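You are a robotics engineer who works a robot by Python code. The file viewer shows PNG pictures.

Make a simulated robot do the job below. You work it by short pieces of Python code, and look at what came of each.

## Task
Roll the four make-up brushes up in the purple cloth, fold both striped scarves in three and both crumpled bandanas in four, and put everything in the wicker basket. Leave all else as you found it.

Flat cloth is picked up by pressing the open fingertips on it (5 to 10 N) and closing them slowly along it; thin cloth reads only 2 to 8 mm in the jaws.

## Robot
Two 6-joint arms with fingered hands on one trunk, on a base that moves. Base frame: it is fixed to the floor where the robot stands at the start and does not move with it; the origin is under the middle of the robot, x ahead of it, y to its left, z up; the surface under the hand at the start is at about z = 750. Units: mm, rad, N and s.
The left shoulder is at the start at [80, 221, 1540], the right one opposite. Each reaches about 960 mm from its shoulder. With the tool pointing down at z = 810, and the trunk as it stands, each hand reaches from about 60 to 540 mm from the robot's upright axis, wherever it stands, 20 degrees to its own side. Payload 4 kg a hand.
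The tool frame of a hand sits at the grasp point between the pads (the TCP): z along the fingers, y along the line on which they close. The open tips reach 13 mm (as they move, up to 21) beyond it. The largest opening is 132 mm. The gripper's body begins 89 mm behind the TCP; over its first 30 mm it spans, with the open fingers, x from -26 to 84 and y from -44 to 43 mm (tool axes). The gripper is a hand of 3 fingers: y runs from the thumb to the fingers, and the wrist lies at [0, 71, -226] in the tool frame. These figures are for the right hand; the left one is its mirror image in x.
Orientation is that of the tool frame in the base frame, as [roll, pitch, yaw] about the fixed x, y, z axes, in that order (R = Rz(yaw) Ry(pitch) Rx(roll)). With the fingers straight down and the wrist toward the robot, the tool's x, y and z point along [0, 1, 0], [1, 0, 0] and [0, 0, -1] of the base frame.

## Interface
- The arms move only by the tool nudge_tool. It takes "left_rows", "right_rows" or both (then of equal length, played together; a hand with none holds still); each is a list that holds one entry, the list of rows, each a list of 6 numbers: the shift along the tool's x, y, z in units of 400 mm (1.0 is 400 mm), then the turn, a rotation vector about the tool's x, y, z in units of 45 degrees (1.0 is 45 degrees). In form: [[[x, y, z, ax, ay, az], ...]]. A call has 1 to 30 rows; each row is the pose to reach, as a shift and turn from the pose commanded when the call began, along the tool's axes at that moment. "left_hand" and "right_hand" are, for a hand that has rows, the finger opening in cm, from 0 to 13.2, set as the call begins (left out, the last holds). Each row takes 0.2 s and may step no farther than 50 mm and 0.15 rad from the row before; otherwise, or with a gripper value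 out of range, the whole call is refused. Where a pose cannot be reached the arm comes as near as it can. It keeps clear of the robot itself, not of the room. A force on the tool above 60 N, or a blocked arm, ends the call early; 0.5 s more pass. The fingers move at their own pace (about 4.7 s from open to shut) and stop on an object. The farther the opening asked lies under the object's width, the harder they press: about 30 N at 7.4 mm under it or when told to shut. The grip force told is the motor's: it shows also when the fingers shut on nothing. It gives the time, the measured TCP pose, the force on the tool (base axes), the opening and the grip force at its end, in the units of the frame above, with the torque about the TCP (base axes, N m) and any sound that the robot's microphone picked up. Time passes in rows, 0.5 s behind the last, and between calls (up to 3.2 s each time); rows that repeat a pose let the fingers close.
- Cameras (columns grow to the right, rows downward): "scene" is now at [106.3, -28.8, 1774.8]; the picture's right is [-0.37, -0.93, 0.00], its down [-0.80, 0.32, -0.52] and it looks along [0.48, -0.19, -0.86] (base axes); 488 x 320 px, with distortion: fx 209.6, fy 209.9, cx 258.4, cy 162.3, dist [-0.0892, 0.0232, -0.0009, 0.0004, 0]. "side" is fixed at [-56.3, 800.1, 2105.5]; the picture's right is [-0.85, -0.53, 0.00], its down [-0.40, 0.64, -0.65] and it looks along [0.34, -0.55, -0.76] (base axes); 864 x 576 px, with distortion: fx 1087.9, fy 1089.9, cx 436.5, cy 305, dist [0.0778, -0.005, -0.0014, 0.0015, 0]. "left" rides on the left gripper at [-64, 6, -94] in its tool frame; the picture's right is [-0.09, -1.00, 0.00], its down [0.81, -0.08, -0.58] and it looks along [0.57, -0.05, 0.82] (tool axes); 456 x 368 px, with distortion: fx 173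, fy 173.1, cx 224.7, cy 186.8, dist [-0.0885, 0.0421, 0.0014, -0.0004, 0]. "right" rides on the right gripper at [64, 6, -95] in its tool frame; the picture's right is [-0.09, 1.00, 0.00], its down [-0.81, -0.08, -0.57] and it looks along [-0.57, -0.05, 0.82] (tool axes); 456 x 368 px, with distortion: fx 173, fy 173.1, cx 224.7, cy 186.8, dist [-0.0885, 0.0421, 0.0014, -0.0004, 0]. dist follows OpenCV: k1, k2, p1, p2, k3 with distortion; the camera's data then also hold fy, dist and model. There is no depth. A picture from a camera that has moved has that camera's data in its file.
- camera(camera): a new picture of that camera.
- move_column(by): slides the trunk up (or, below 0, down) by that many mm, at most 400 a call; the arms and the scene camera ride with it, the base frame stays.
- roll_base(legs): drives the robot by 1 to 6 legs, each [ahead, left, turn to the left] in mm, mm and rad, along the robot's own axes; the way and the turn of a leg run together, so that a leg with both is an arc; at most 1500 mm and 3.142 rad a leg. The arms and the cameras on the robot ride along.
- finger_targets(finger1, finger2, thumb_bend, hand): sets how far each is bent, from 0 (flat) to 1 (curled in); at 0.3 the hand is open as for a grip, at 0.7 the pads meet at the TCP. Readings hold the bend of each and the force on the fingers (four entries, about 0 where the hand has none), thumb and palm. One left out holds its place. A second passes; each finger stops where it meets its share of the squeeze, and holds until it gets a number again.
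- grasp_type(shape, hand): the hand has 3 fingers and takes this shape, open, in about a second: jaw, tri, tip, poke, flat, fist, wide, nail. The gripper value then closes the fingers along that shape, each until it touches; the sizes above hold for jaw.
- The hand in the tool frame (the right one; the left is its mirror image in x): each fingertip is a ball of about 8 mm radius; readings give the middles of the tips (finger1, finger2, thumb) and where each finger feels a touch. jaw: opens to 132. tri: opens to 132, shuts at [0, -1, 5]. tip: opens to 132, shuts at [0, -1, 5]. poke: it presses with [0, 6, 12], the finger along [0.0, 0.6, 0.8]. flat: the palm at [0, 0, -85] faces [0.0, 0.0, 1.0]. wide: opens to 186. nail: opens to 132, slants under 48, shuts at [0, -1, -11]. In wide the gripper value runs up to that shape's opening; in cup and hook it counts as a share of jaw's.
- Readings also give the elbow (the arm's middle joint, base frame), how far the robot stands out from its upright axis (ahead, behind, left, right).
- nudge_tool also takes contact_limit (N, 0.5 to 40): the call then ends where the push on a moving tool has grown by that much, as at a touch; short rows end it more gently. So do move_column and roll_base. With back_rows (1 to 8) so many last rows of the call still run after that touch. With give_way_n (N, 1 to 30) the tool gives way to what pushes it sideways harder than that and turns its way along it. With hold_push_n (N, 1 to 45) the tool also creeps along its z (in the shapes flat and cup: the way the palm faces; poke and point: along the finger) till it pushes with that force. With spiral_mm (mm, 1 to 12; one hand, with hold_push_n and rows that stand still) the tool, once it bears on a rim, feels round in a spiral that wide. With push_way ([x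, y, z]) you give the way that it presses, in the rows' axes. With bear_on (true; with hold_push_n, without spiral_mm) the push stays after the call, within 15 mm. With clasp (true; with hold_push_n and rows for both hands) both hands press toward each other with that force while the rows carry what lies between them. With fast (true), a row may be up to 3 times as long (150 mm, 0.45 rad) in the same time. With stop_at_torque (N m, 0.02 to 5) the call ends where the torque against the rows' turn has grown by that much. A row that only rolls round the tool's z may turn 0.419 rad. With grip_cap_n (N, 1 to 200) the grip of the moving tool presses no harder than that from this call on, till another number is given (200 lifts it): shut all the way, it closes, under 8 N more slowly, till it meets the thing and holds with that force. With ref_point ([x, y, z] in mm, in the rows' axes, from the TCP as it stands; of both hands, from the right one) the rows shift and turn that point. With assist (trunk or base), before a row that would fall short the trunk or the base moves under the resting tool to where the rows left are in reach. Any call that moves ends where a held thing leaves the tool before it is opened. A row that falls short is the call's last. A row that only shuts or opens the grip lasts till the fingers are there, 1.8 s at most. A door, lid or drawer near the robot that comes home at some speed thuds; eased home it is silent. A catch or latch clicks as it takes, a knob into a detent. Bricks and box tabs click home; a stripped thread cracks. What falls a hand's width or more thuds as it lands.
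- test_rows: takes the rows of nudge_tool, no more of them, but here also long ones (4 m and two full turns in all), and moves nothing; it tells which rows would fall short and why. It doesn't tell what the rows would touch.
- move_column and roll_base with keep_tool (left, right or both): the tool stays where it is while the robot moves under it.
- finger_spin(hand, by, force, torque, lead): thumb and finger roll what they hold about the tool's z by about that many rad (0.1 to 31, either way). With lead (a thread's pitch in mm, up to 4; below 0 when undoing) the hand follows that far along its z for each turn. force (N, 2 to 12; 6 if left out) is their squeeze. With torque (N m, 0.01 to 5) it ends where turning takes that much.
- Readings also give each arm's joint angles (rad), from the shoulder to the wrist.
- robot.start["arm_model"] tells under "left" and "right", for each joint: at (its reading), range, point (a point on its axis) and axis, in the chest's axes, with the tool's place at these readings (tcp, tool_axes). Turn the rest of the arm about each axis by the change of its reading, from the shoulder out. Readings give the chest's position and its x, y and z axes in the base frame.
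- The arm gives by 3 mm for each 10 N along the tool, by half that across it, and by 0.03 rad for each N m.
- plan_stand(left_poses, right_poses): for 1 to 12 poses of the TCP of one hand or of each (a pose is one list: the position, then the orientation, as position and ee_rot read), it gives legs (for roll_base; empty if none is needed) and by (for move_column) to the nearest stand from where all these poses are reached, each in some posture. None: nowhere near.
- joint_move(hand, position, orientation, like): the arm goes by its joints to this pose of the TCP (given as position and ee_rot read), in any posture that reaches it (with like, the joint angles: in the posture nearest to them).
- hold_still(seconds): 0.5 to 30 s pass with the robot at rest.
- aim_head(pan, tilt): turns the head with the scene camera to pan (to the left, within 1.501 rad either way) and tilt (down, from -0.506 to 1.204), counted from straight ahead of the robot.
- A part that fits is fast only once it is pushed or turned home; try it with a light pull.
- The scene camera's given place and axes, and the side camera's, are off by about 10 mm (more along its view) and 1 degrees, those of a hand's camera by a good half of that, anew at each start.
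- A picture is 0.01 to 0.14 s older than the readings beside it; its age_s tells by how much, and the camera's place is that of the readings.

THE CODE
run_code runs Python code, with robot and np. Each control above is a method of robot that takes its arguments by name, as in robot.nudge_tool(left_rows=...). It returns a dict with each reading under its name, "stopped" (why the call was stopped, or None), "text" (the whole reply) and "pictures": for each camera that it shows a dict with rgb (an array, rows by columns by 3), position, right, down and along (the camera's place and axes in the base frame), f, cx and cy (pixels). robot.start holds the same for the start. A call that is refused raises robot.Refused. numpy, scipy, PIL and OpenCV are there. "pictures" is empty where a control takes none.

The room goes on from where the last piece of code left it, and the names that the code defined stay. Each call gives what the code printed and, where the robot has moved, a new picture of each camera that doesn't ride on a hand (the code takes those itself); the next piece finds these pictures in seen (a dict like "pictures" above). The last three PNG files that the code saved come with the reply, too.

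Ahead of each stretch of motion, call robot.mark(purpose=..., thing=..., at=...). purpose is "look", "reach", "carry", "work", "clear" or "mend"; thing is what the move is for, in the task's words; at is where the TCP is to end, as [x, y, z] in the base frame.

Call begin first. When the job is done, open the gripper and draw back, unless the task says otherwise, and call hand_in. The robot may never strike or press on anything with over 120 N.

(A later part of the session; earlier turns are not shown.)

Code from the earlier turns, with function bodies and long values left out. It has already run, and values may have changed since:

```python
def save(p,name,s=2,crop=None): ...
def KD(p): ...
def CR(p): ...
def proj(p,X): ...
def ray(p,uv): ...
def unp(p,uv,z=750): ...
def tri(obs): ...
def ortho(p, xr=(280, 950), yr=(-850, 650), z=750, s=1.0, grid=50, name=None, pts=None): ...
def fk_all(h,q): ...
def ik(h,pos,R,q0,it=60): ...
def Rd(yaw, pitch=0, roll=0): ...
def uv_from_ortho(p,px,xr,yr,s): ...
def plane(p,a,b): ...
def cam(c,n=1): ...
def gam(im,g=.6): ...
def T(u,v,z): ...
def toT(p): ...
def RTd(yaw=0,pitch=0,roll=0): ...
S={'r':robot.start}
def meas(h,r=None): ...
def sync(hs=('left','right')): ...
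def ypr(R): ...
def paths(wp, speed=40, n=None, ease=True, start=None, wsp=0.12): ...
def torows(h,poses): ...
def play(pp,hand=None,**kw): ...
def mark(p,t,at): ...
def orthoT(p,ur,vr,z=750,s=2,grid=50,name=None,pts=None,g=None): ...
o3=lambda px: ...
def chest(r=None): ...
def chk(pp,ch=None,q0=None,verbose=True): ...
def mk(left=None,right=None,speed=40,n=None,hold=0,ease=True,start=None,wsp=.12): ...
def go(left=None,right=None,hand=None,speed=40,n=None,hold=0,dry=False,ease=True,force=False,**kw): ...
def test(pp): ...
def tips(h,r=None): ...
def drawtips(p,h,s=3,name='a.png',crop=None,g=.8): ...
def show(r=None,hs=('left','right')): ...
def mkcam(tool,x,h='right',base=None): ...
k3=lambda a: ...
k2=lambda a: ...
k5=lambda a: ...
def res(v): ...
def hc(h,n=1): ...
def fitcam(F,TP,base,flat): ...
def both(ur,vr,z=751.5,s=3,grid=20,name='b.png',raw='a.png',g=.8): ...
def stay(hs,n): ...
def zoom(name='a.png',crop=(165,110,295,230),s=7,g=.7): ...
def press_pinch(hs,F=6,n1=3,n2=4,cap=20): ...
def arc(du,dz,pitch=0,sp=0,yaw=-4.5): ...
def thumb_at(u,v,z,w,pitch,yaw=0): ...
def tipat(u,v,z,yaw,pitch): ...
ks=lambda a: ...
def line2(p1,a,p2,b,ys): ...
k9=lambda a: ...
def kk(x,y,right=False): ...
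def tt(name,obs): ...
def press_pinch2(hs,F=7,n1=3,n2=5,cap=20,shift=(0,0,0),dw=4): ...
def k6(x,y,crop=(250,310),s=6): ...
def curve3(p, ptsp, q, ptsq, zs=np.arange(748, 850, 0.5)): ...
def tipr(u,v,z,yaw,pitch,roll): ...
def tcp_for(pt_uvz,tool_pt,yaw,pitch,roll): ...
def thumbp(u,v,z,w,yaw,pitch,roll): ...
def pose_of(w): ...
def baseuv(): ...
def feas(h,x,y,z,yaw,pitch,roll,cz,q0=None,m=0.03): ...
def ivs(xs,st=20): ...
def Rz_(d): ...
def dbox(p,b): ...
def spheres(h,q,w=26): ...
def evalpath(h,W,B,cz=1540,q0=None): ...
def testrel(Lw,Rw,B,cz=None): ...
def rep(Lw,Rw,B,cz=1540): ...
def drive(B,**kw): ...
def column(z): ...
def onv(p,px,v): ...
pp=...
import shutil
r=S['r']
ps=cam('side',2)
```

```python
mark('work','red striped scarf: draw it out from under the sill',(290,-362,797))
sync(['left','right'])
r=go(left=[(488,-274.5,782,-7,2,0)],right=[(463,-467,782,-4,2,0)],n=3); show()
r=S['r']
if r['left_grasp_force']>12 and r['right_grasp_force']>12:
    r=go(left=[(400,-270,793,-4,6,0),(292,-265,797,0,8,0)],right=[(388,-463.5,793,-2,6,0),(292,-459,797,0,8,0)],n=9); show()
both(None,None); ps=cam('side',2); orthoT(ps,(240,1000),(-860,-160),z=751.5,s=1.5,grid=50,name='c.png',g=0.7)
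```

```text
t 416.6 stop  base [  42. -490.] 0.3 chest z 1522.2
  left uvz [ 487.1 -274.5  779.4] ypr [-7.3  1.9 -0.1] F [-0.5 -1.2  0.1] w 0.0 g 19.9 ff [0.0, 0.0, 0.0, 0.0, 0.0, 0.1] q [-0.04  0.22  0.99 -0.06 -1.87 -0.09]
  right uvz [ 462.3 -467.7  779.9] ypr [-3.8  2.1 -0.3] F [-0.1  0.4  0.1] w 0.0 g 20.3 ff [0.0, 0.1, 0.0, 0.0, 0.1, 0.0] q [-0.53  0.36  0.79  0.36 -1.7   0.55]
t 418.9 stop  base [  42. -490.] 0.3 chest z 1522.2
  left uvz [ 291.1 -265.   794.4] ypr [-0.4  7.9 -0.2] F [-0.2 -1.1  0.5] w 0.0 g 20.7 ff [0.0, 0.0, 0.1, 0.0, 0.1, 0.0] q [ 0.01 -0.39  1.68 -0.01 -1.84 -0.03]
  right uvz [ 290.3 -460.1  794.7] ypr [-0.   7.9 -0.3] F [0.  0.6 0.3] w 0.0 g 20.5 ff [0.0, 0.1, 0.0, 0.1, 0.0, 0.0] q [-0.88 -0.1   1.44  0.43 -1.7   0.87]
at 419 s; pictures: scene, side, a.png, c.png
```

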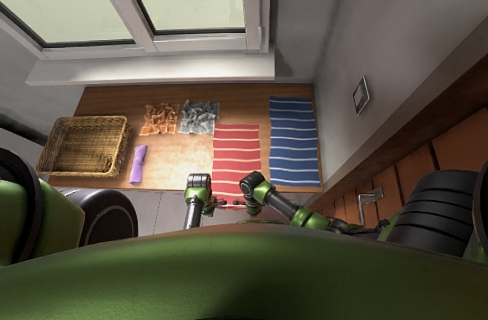

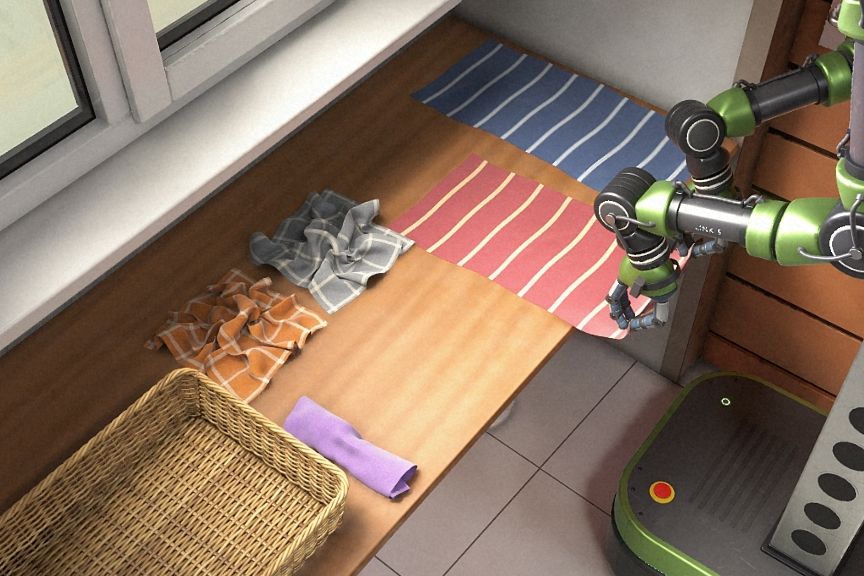

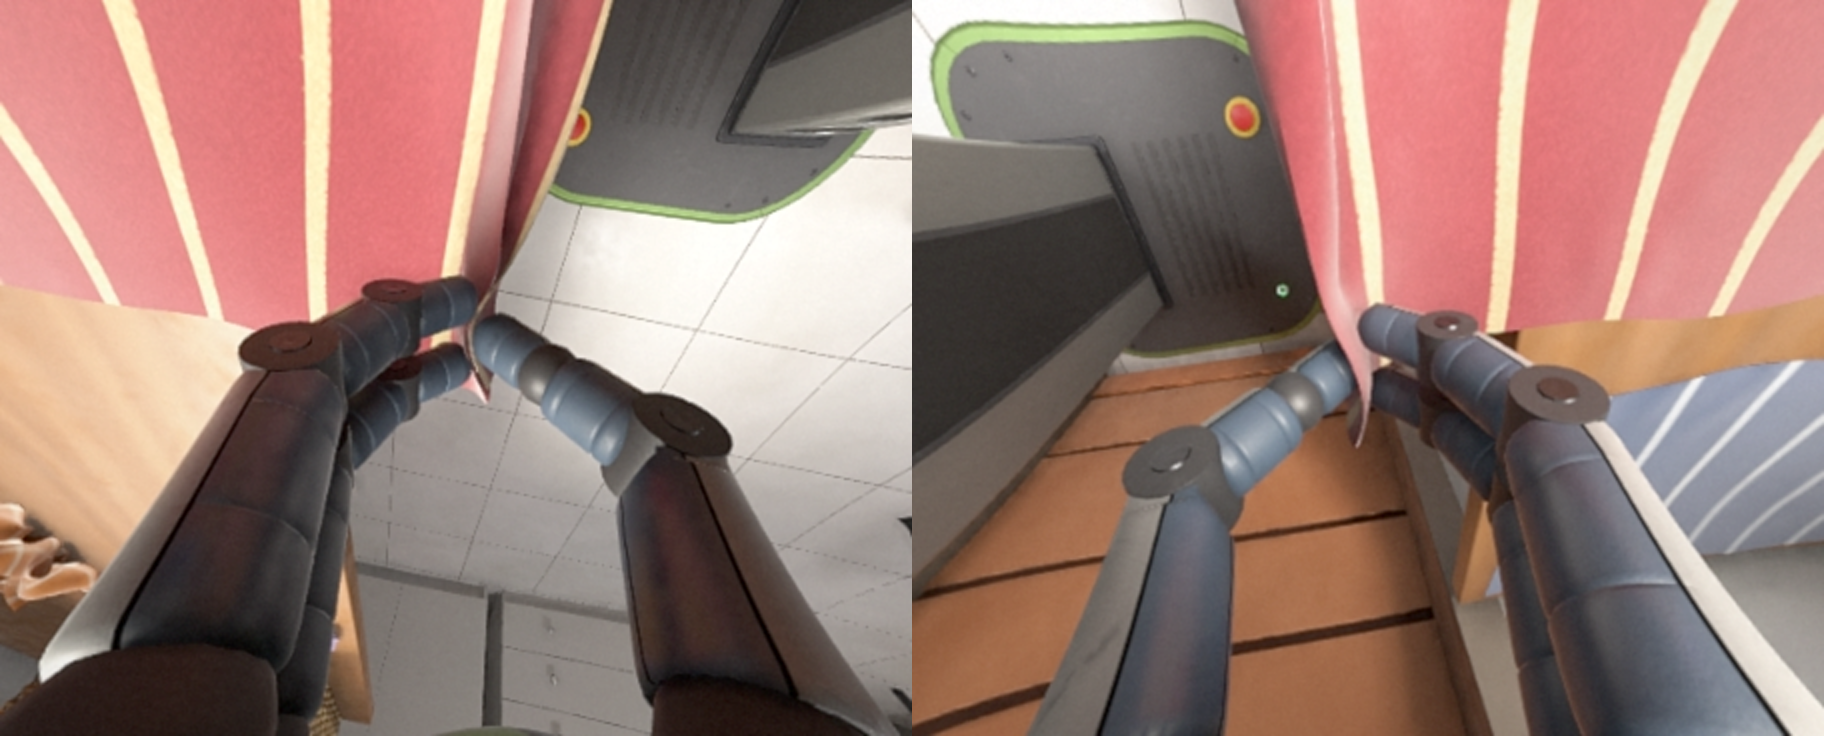

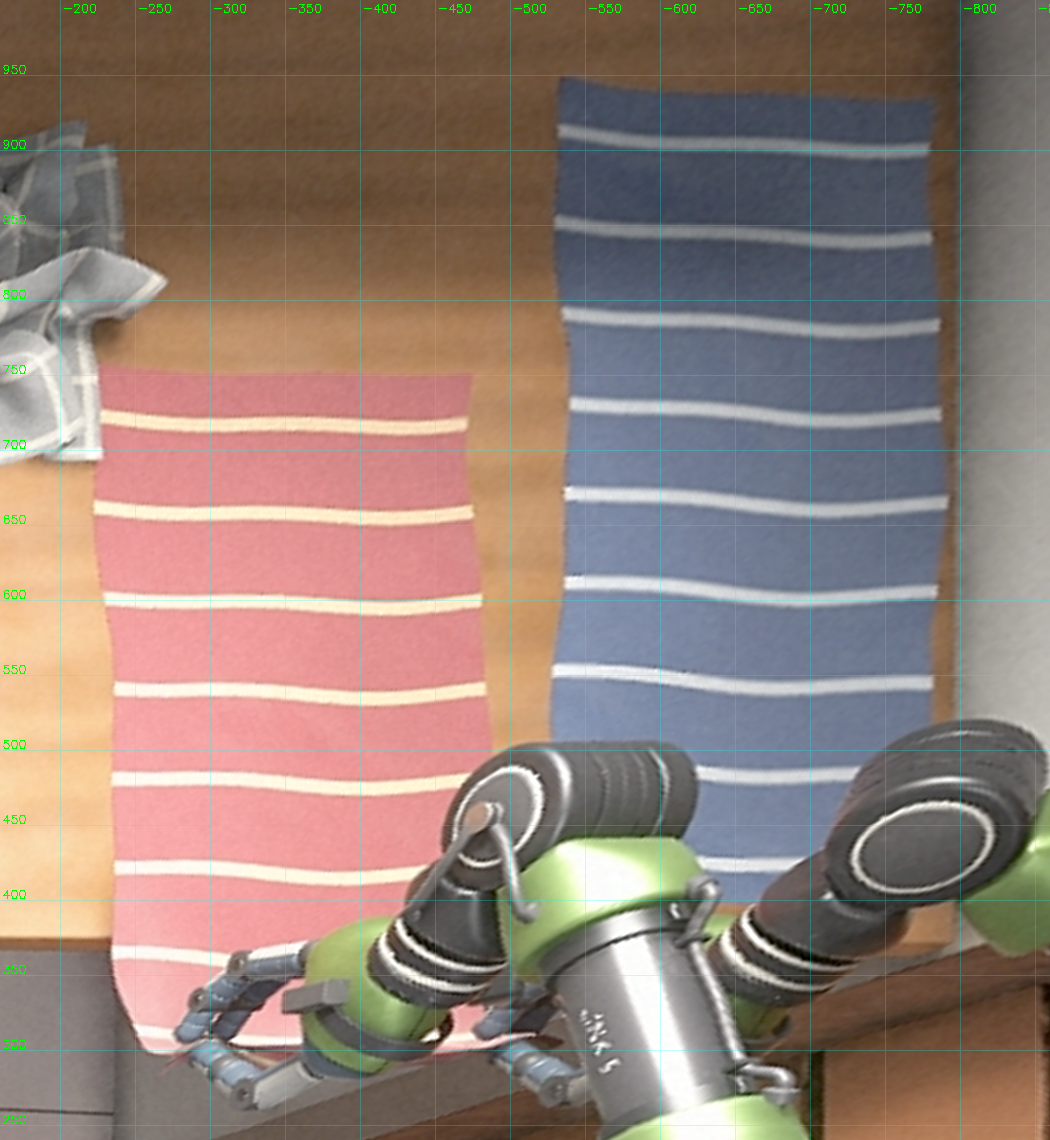

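```python
mark('work','red striped scarf: fold the near third over',(497,-359,797))
sync(['left','right'])
path=[(328,835,14),(380,851,18),(445,831,16),(497,797,10)]
r=go(left=[(u,-262.5,z,0,p,0) for u,z,p in path],right=[(u,-457,z,0,p,0) for u,z,p in path],n=11); show()
both((360,620),((-330,-200),(-520,-390)),z=754,s=3.5)
ps=cam('side',2); save(ps,'c.png',6,(400,150,680,350))
```

```text
t 421.7 stop  base [  42. -490.] 0.3 chest z 1522.2
  left uvz [ 496.1 -261.   798.1] ypr [ 0.2 10.1  0. ] F [-1.1 -1.3  0.7] w 0.0 g 19.8 ff [0.1, 0.0, 0.0, 0.1, 0.0, 0.0] q [ 0.01  0.11  1.21 -0.01 -1.84 -0.01]
  right uvz [ 497.2 -456.7  797.1] ypr [ 0.1 10.1  0.1] F [-0.1  0.6  1. ] w 0.0 g 20.0 ff [0.1, 0.1, 0.0, 0.0, 0.0, 0.0] q [-0.56  0.35  0.88  0.27 -1.68  0.53]
at 422 s; pictures: scene, side, a.png, b.png, c.png
```

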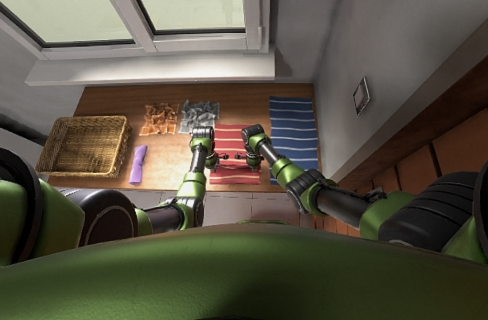

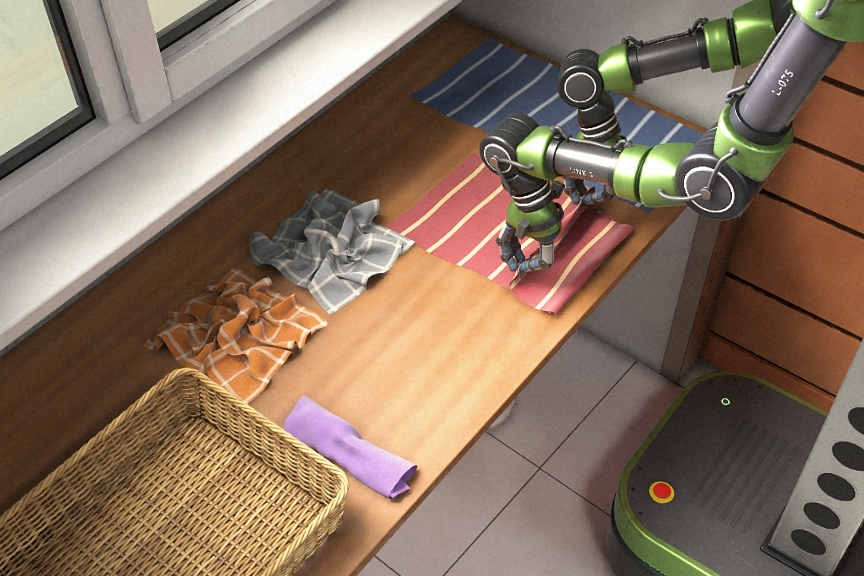

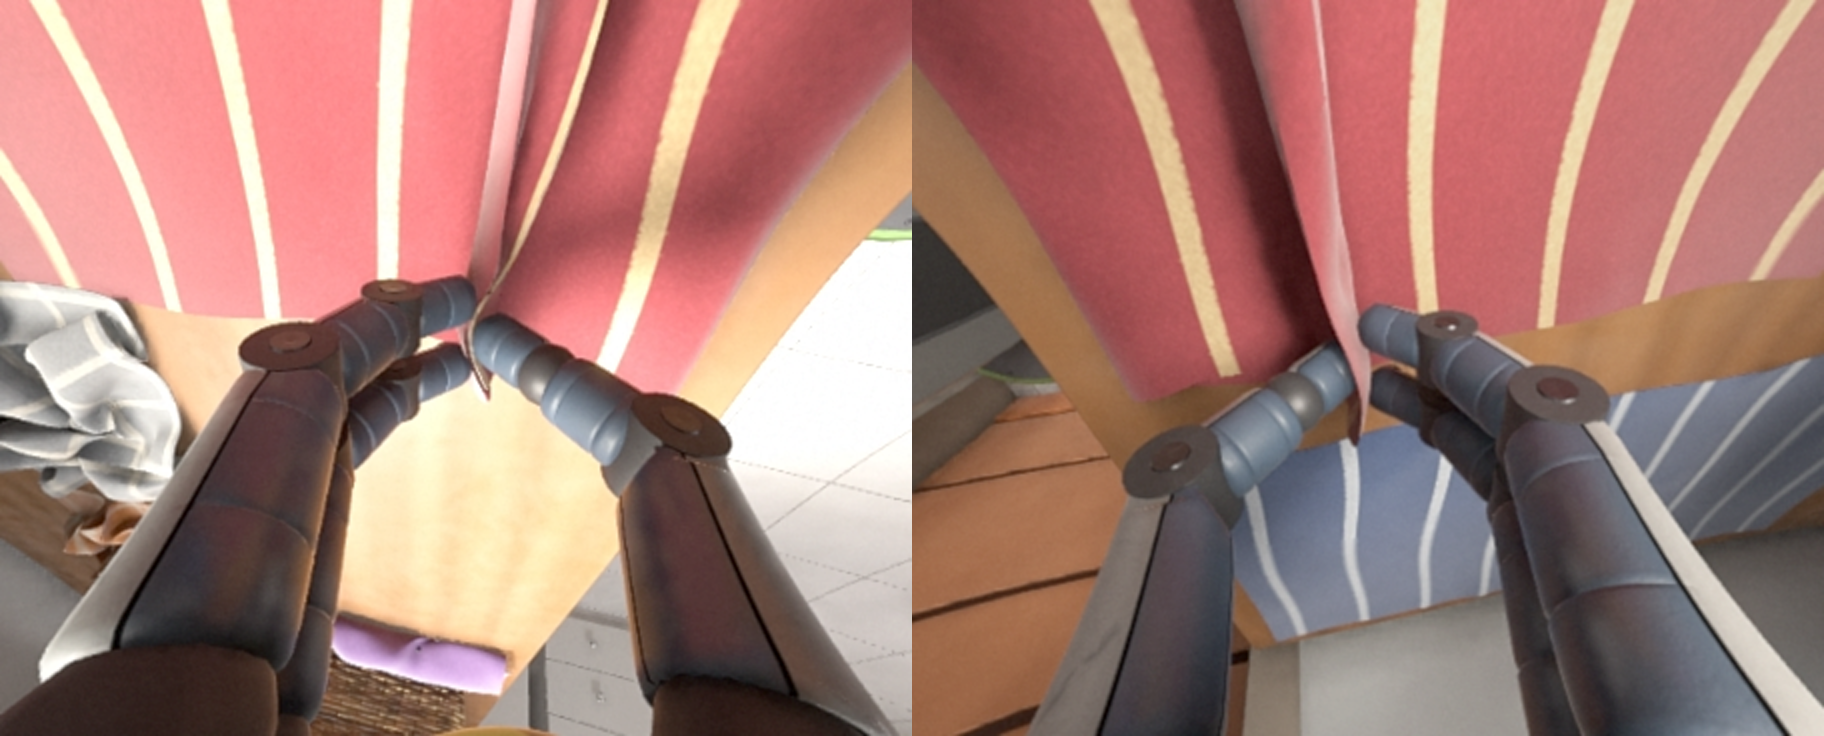

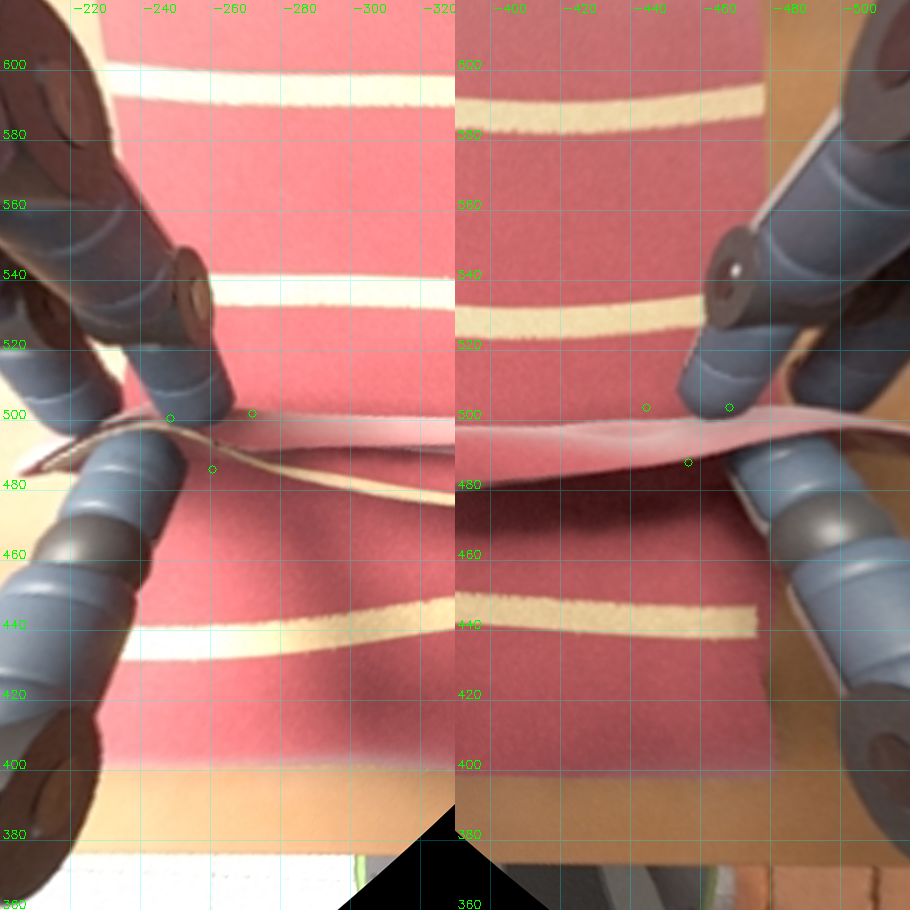

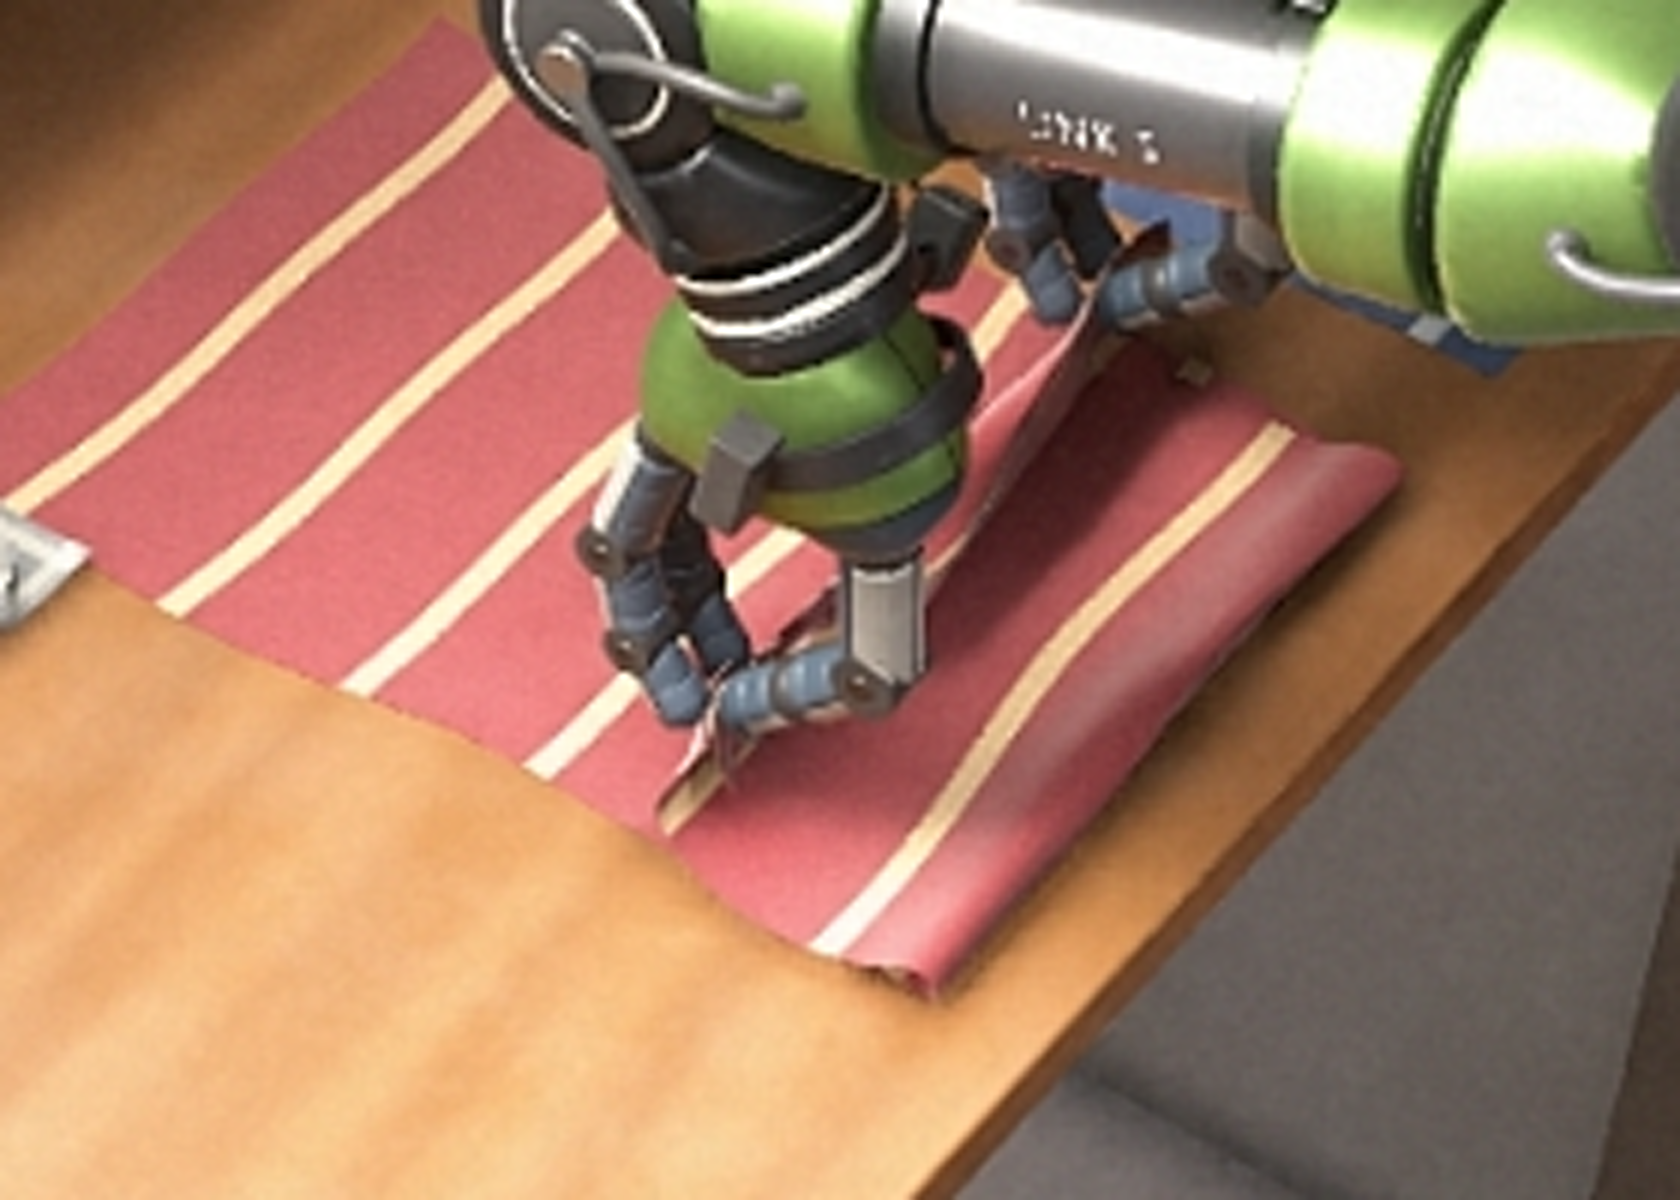

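```python
mark('work','red striped scarf: let the near third down',(535,-359,790))
path=[(500,797,10),(512,794,11),(535,789,13)]
pp={h:[pose_of((u,v,z,0,p,0)) for u,z,p in [(497,797,10),(503,796,10),(515,793,11),(528,790,13)]] for h,v in (('left',-262),('right',-457))}
r=play(pp,hand={'left':30,'right':30}); show()
both((400,660),((-330,-200),(-520,-390)),z=756,s=3.5)
ps=cam('side',2); save(ps,'c.png',6,(400,150,680,350))
```

```text
t 423.6 stop  base [  42. -490.] 0.3 chest z 1522.2
  left uvz [ 527.9 -260.7  790.3] ypr [ 0.3 13.   0.1] F [-0.9 -0.9  0.5] w 29.6 g 0.0 ff [0.1, 0.1, 0.0, 0.1, 0.1, 0.0] q [ 0.01  0.18  1.1  -0.01 -1.75 -0.01]
  right uvz [ 528.6 -457.1  790.7] ypr [ 0.1 13.   0. ] F [-0.9  0.   1. ] w 31.1 g 0.0 ff [0.0, 0.0, 0.0, 0.1, 0.1, 0.0] q [-0.54  0.43  0.74  0.24 -1.58  0.49]
at 424 s; pictures: scene, side, a.png, b.png, c.png
```

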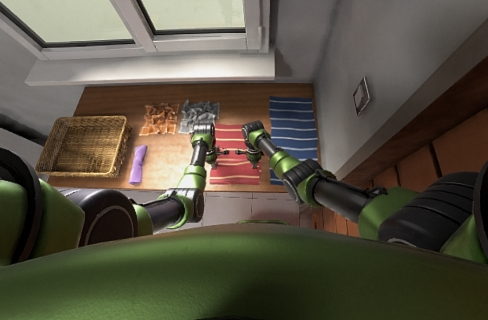

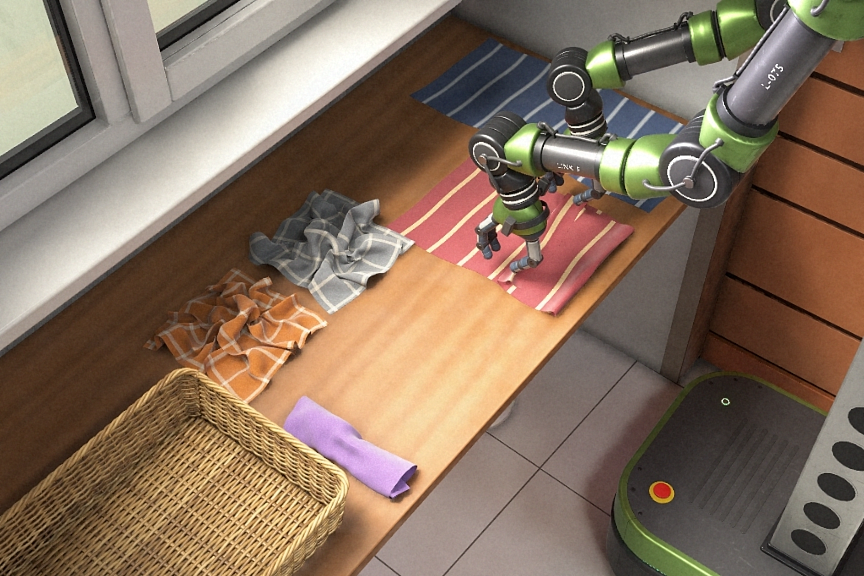

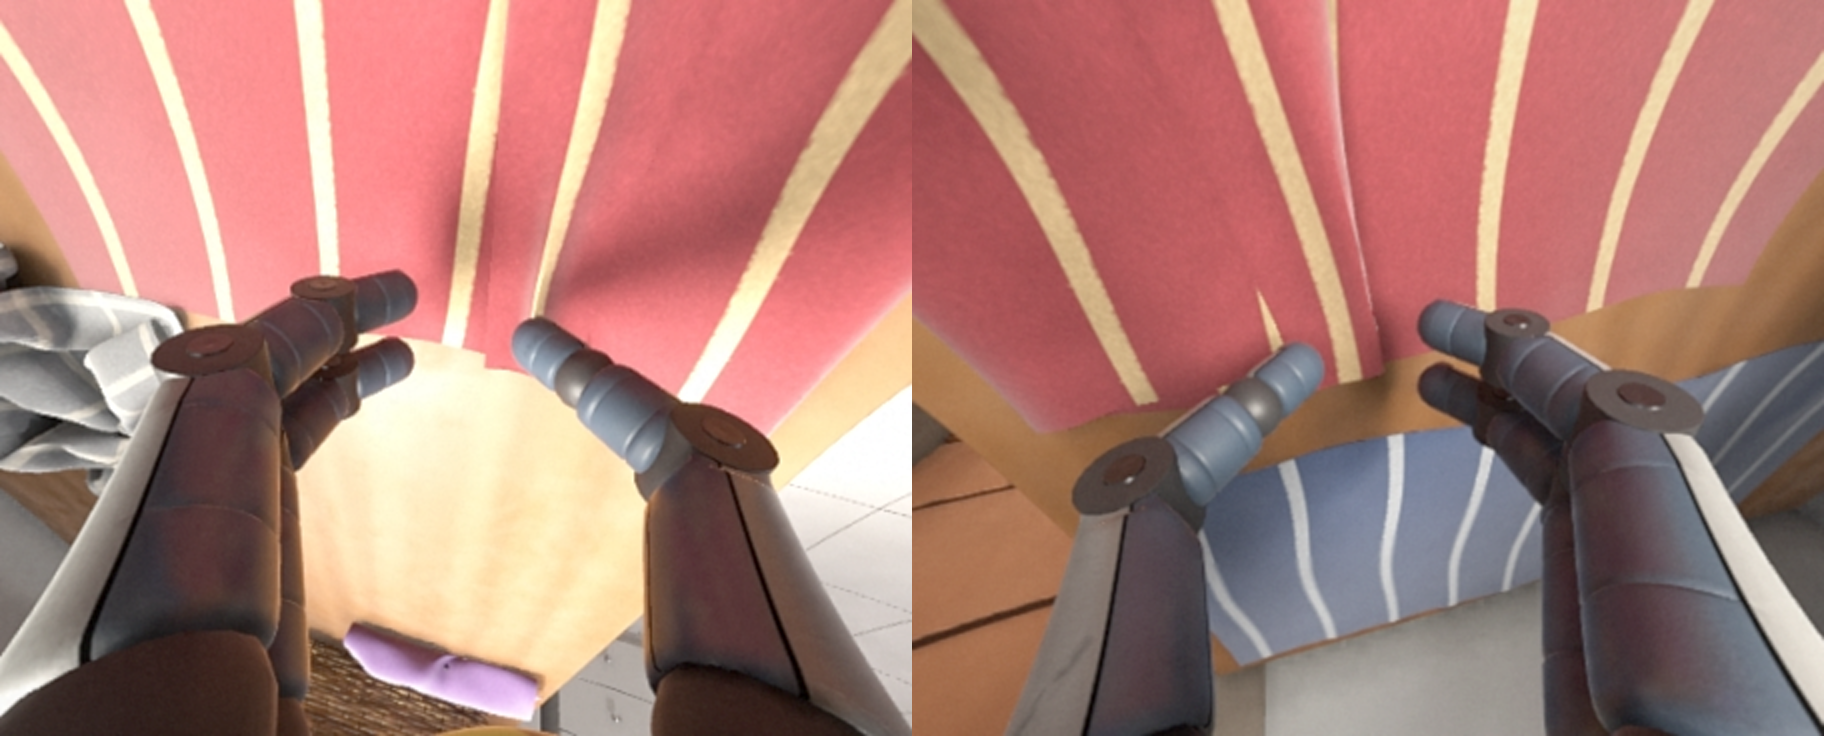

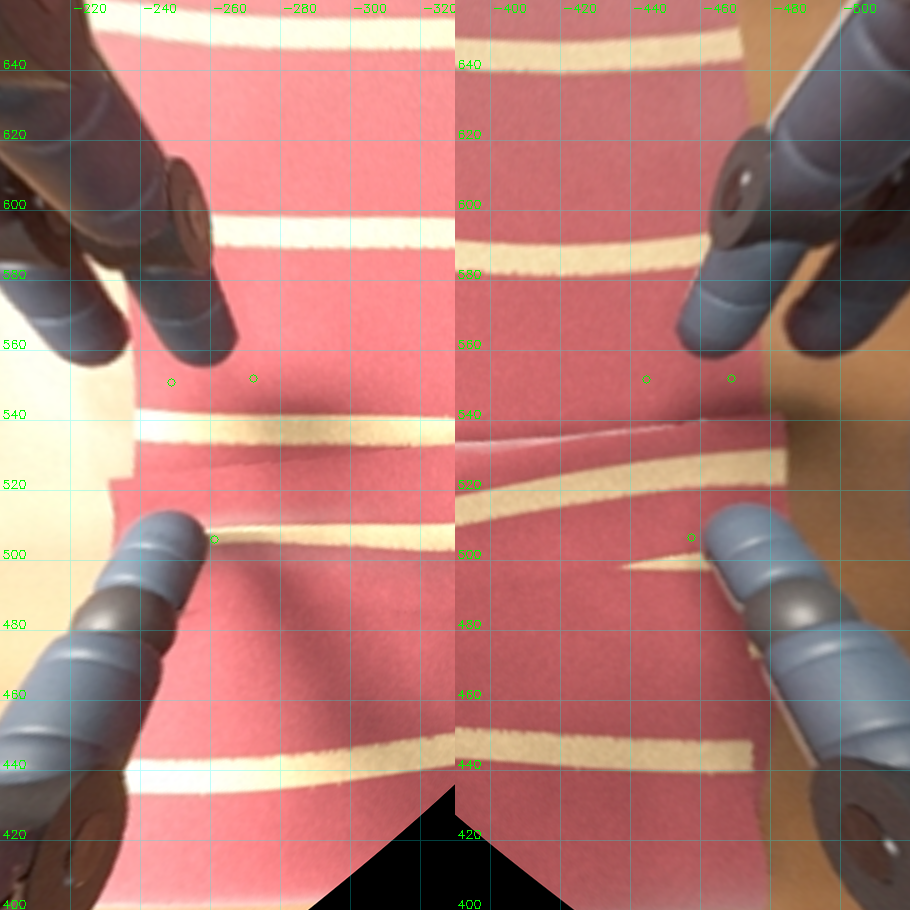

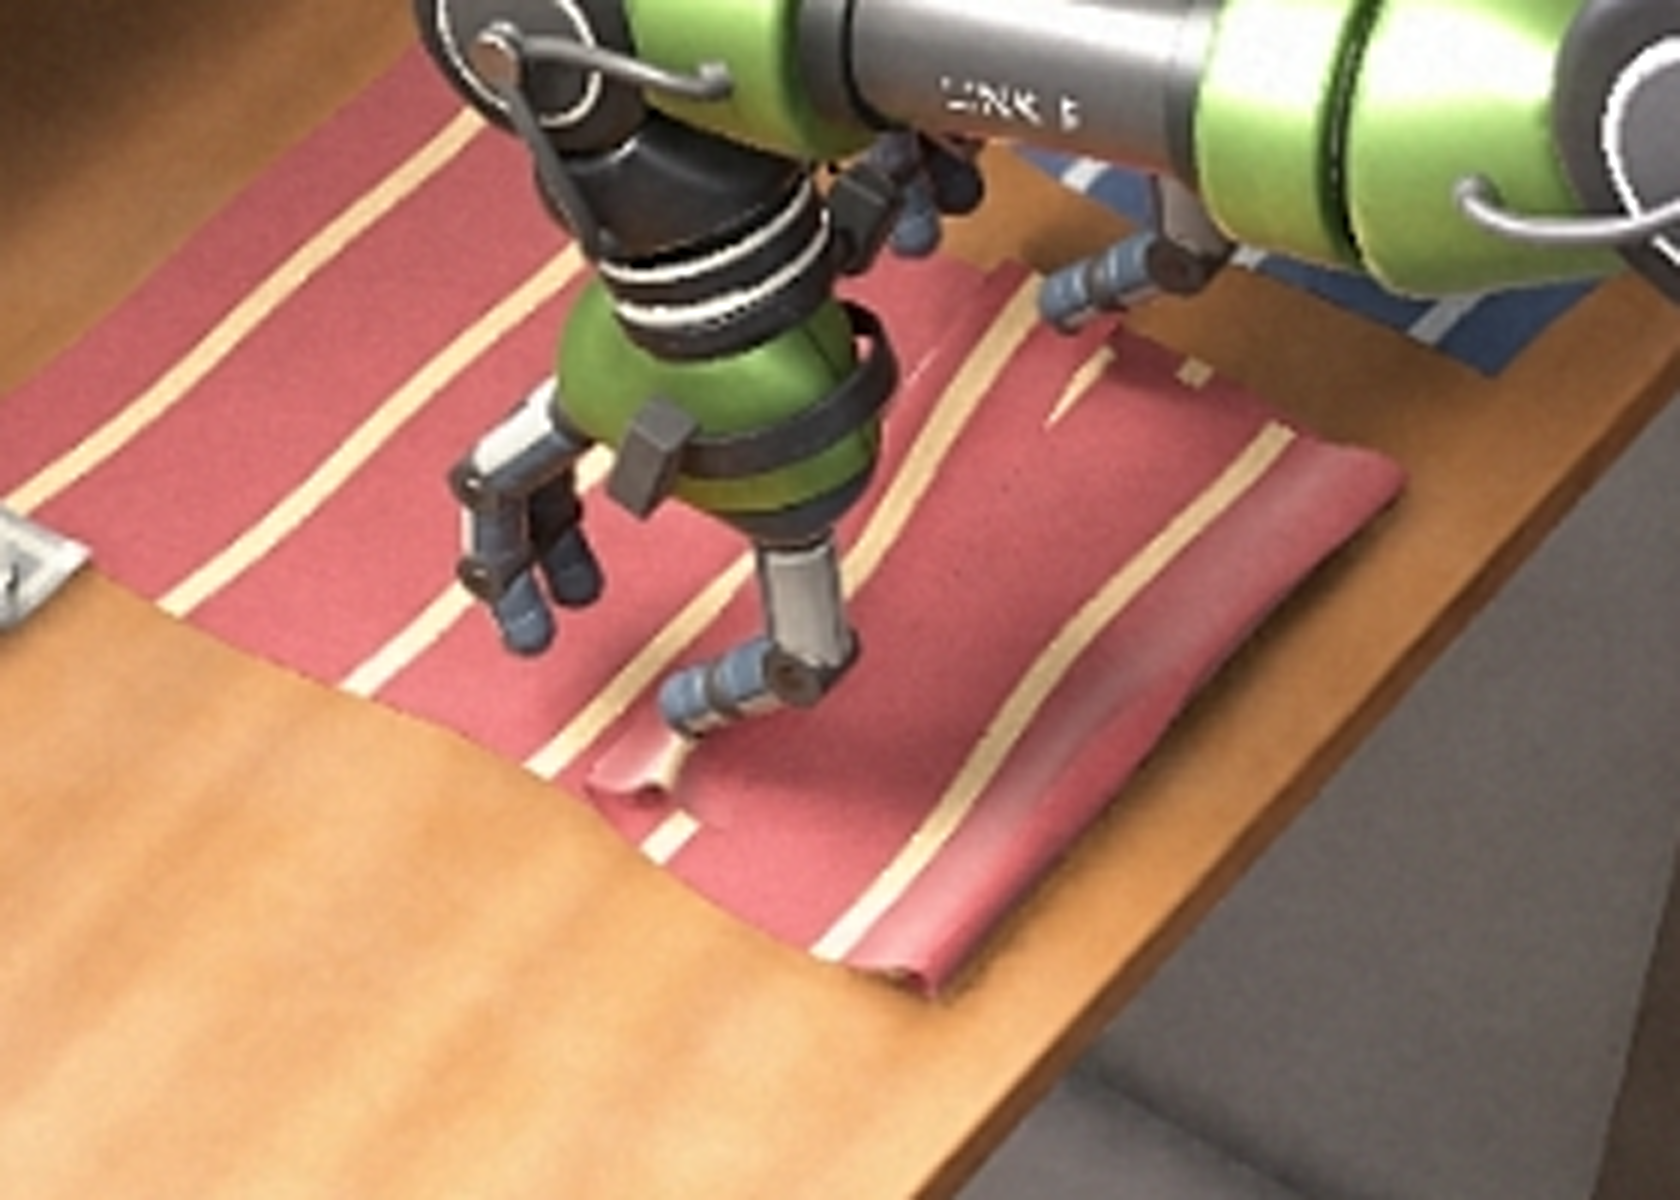

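```python
mark('work','red striped scarf: smooth the hem open',(595,-359,778))
sync(['left','right'])
def tpath(v,w,pts,yaw=0,roll=0): return [thumbp(u,v,z,w,yaw,p,roll) for u,z,p in pts]
A=[(486,776,13),(476,765,14)]
r=go(left=tpath(-259,29.6,A),right=tpath(-458,31,A),n=3); show()
both(None,None); shutil.copy('a.png','b.png')
Bp=[(500,764.5,15),(540,764.5,20),(574,764.5,26)]
pp=go(left=tpath(-257,29.6,Bp),right=tpath(-456,31,Bp),n=10,dry=True); test(pp)
r=play(pp); show()
both(None,None)
ps=cam('side',2); save(ps,'c.png',6,(400,150,680,350))
```

```text
t 425.0 stop  base [  42. -490.] 0.3 chest z 1522.2
  left uvz [ 497.8 -258.7  774.6] ypr [-0.2 14.  -0.2] F [-0.4 -0.1  1.4] w 29.6 g 0.1 ff [0.0, 0.0, 0.0, 0.1, 0.0, 0.1] q [ 0.02  0.1   1.16 -0.01 -1.71 -0.03]
  right uvz [ 498.  -457.5  774.5] ypr [-0.  14.1 -0.1] F [-0.2  0.1  0.9] w 31.1 g 0.1 ff [0.1, 0.0, 0.0, 0.1, 0.1, 0.0] q [-0.57  0.34  0.82  0.24 -1.55  0.53]
 chk left 10 rows; bad [] margin(rad,joint,row) (0.31, 5.0, 0.0) maxdq 0.04
 chk right 10 rows; bad [] margin(rad,joint,row) (0.4, 3.0, 9.0) maxdq 0.06
test 10 rows: ['every row is in reach']
t 428.0 stop  base [  42. -490.] 0.3 chest z 1522.2
  left uvz [ 593.  -256.5  779.2] ypr [-0.2 26.   0.1] F [-1.4 -0.9  1. ] w 29.6 g 0.1 ff [0.0, 0.0, 0.1, 0.1, 0.0, 0.0] q [ 0.02  0.24  0.98 -0.01 -1.47 -0.03]
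  right uvz [ 593.3 -455.4  779.1] ypr [-0.  26.   0.1] F [-0.1  0.7  1.5] w 31.1 g 0.0 ff [0.0, 0.1, 0.0, 0.0, 0.0, 0.0] q [-0.52  0.53  0.51  0.13 -1.26  0.48]
at 428 s; pictures: scene, side, b.png, a.png, c.png
```

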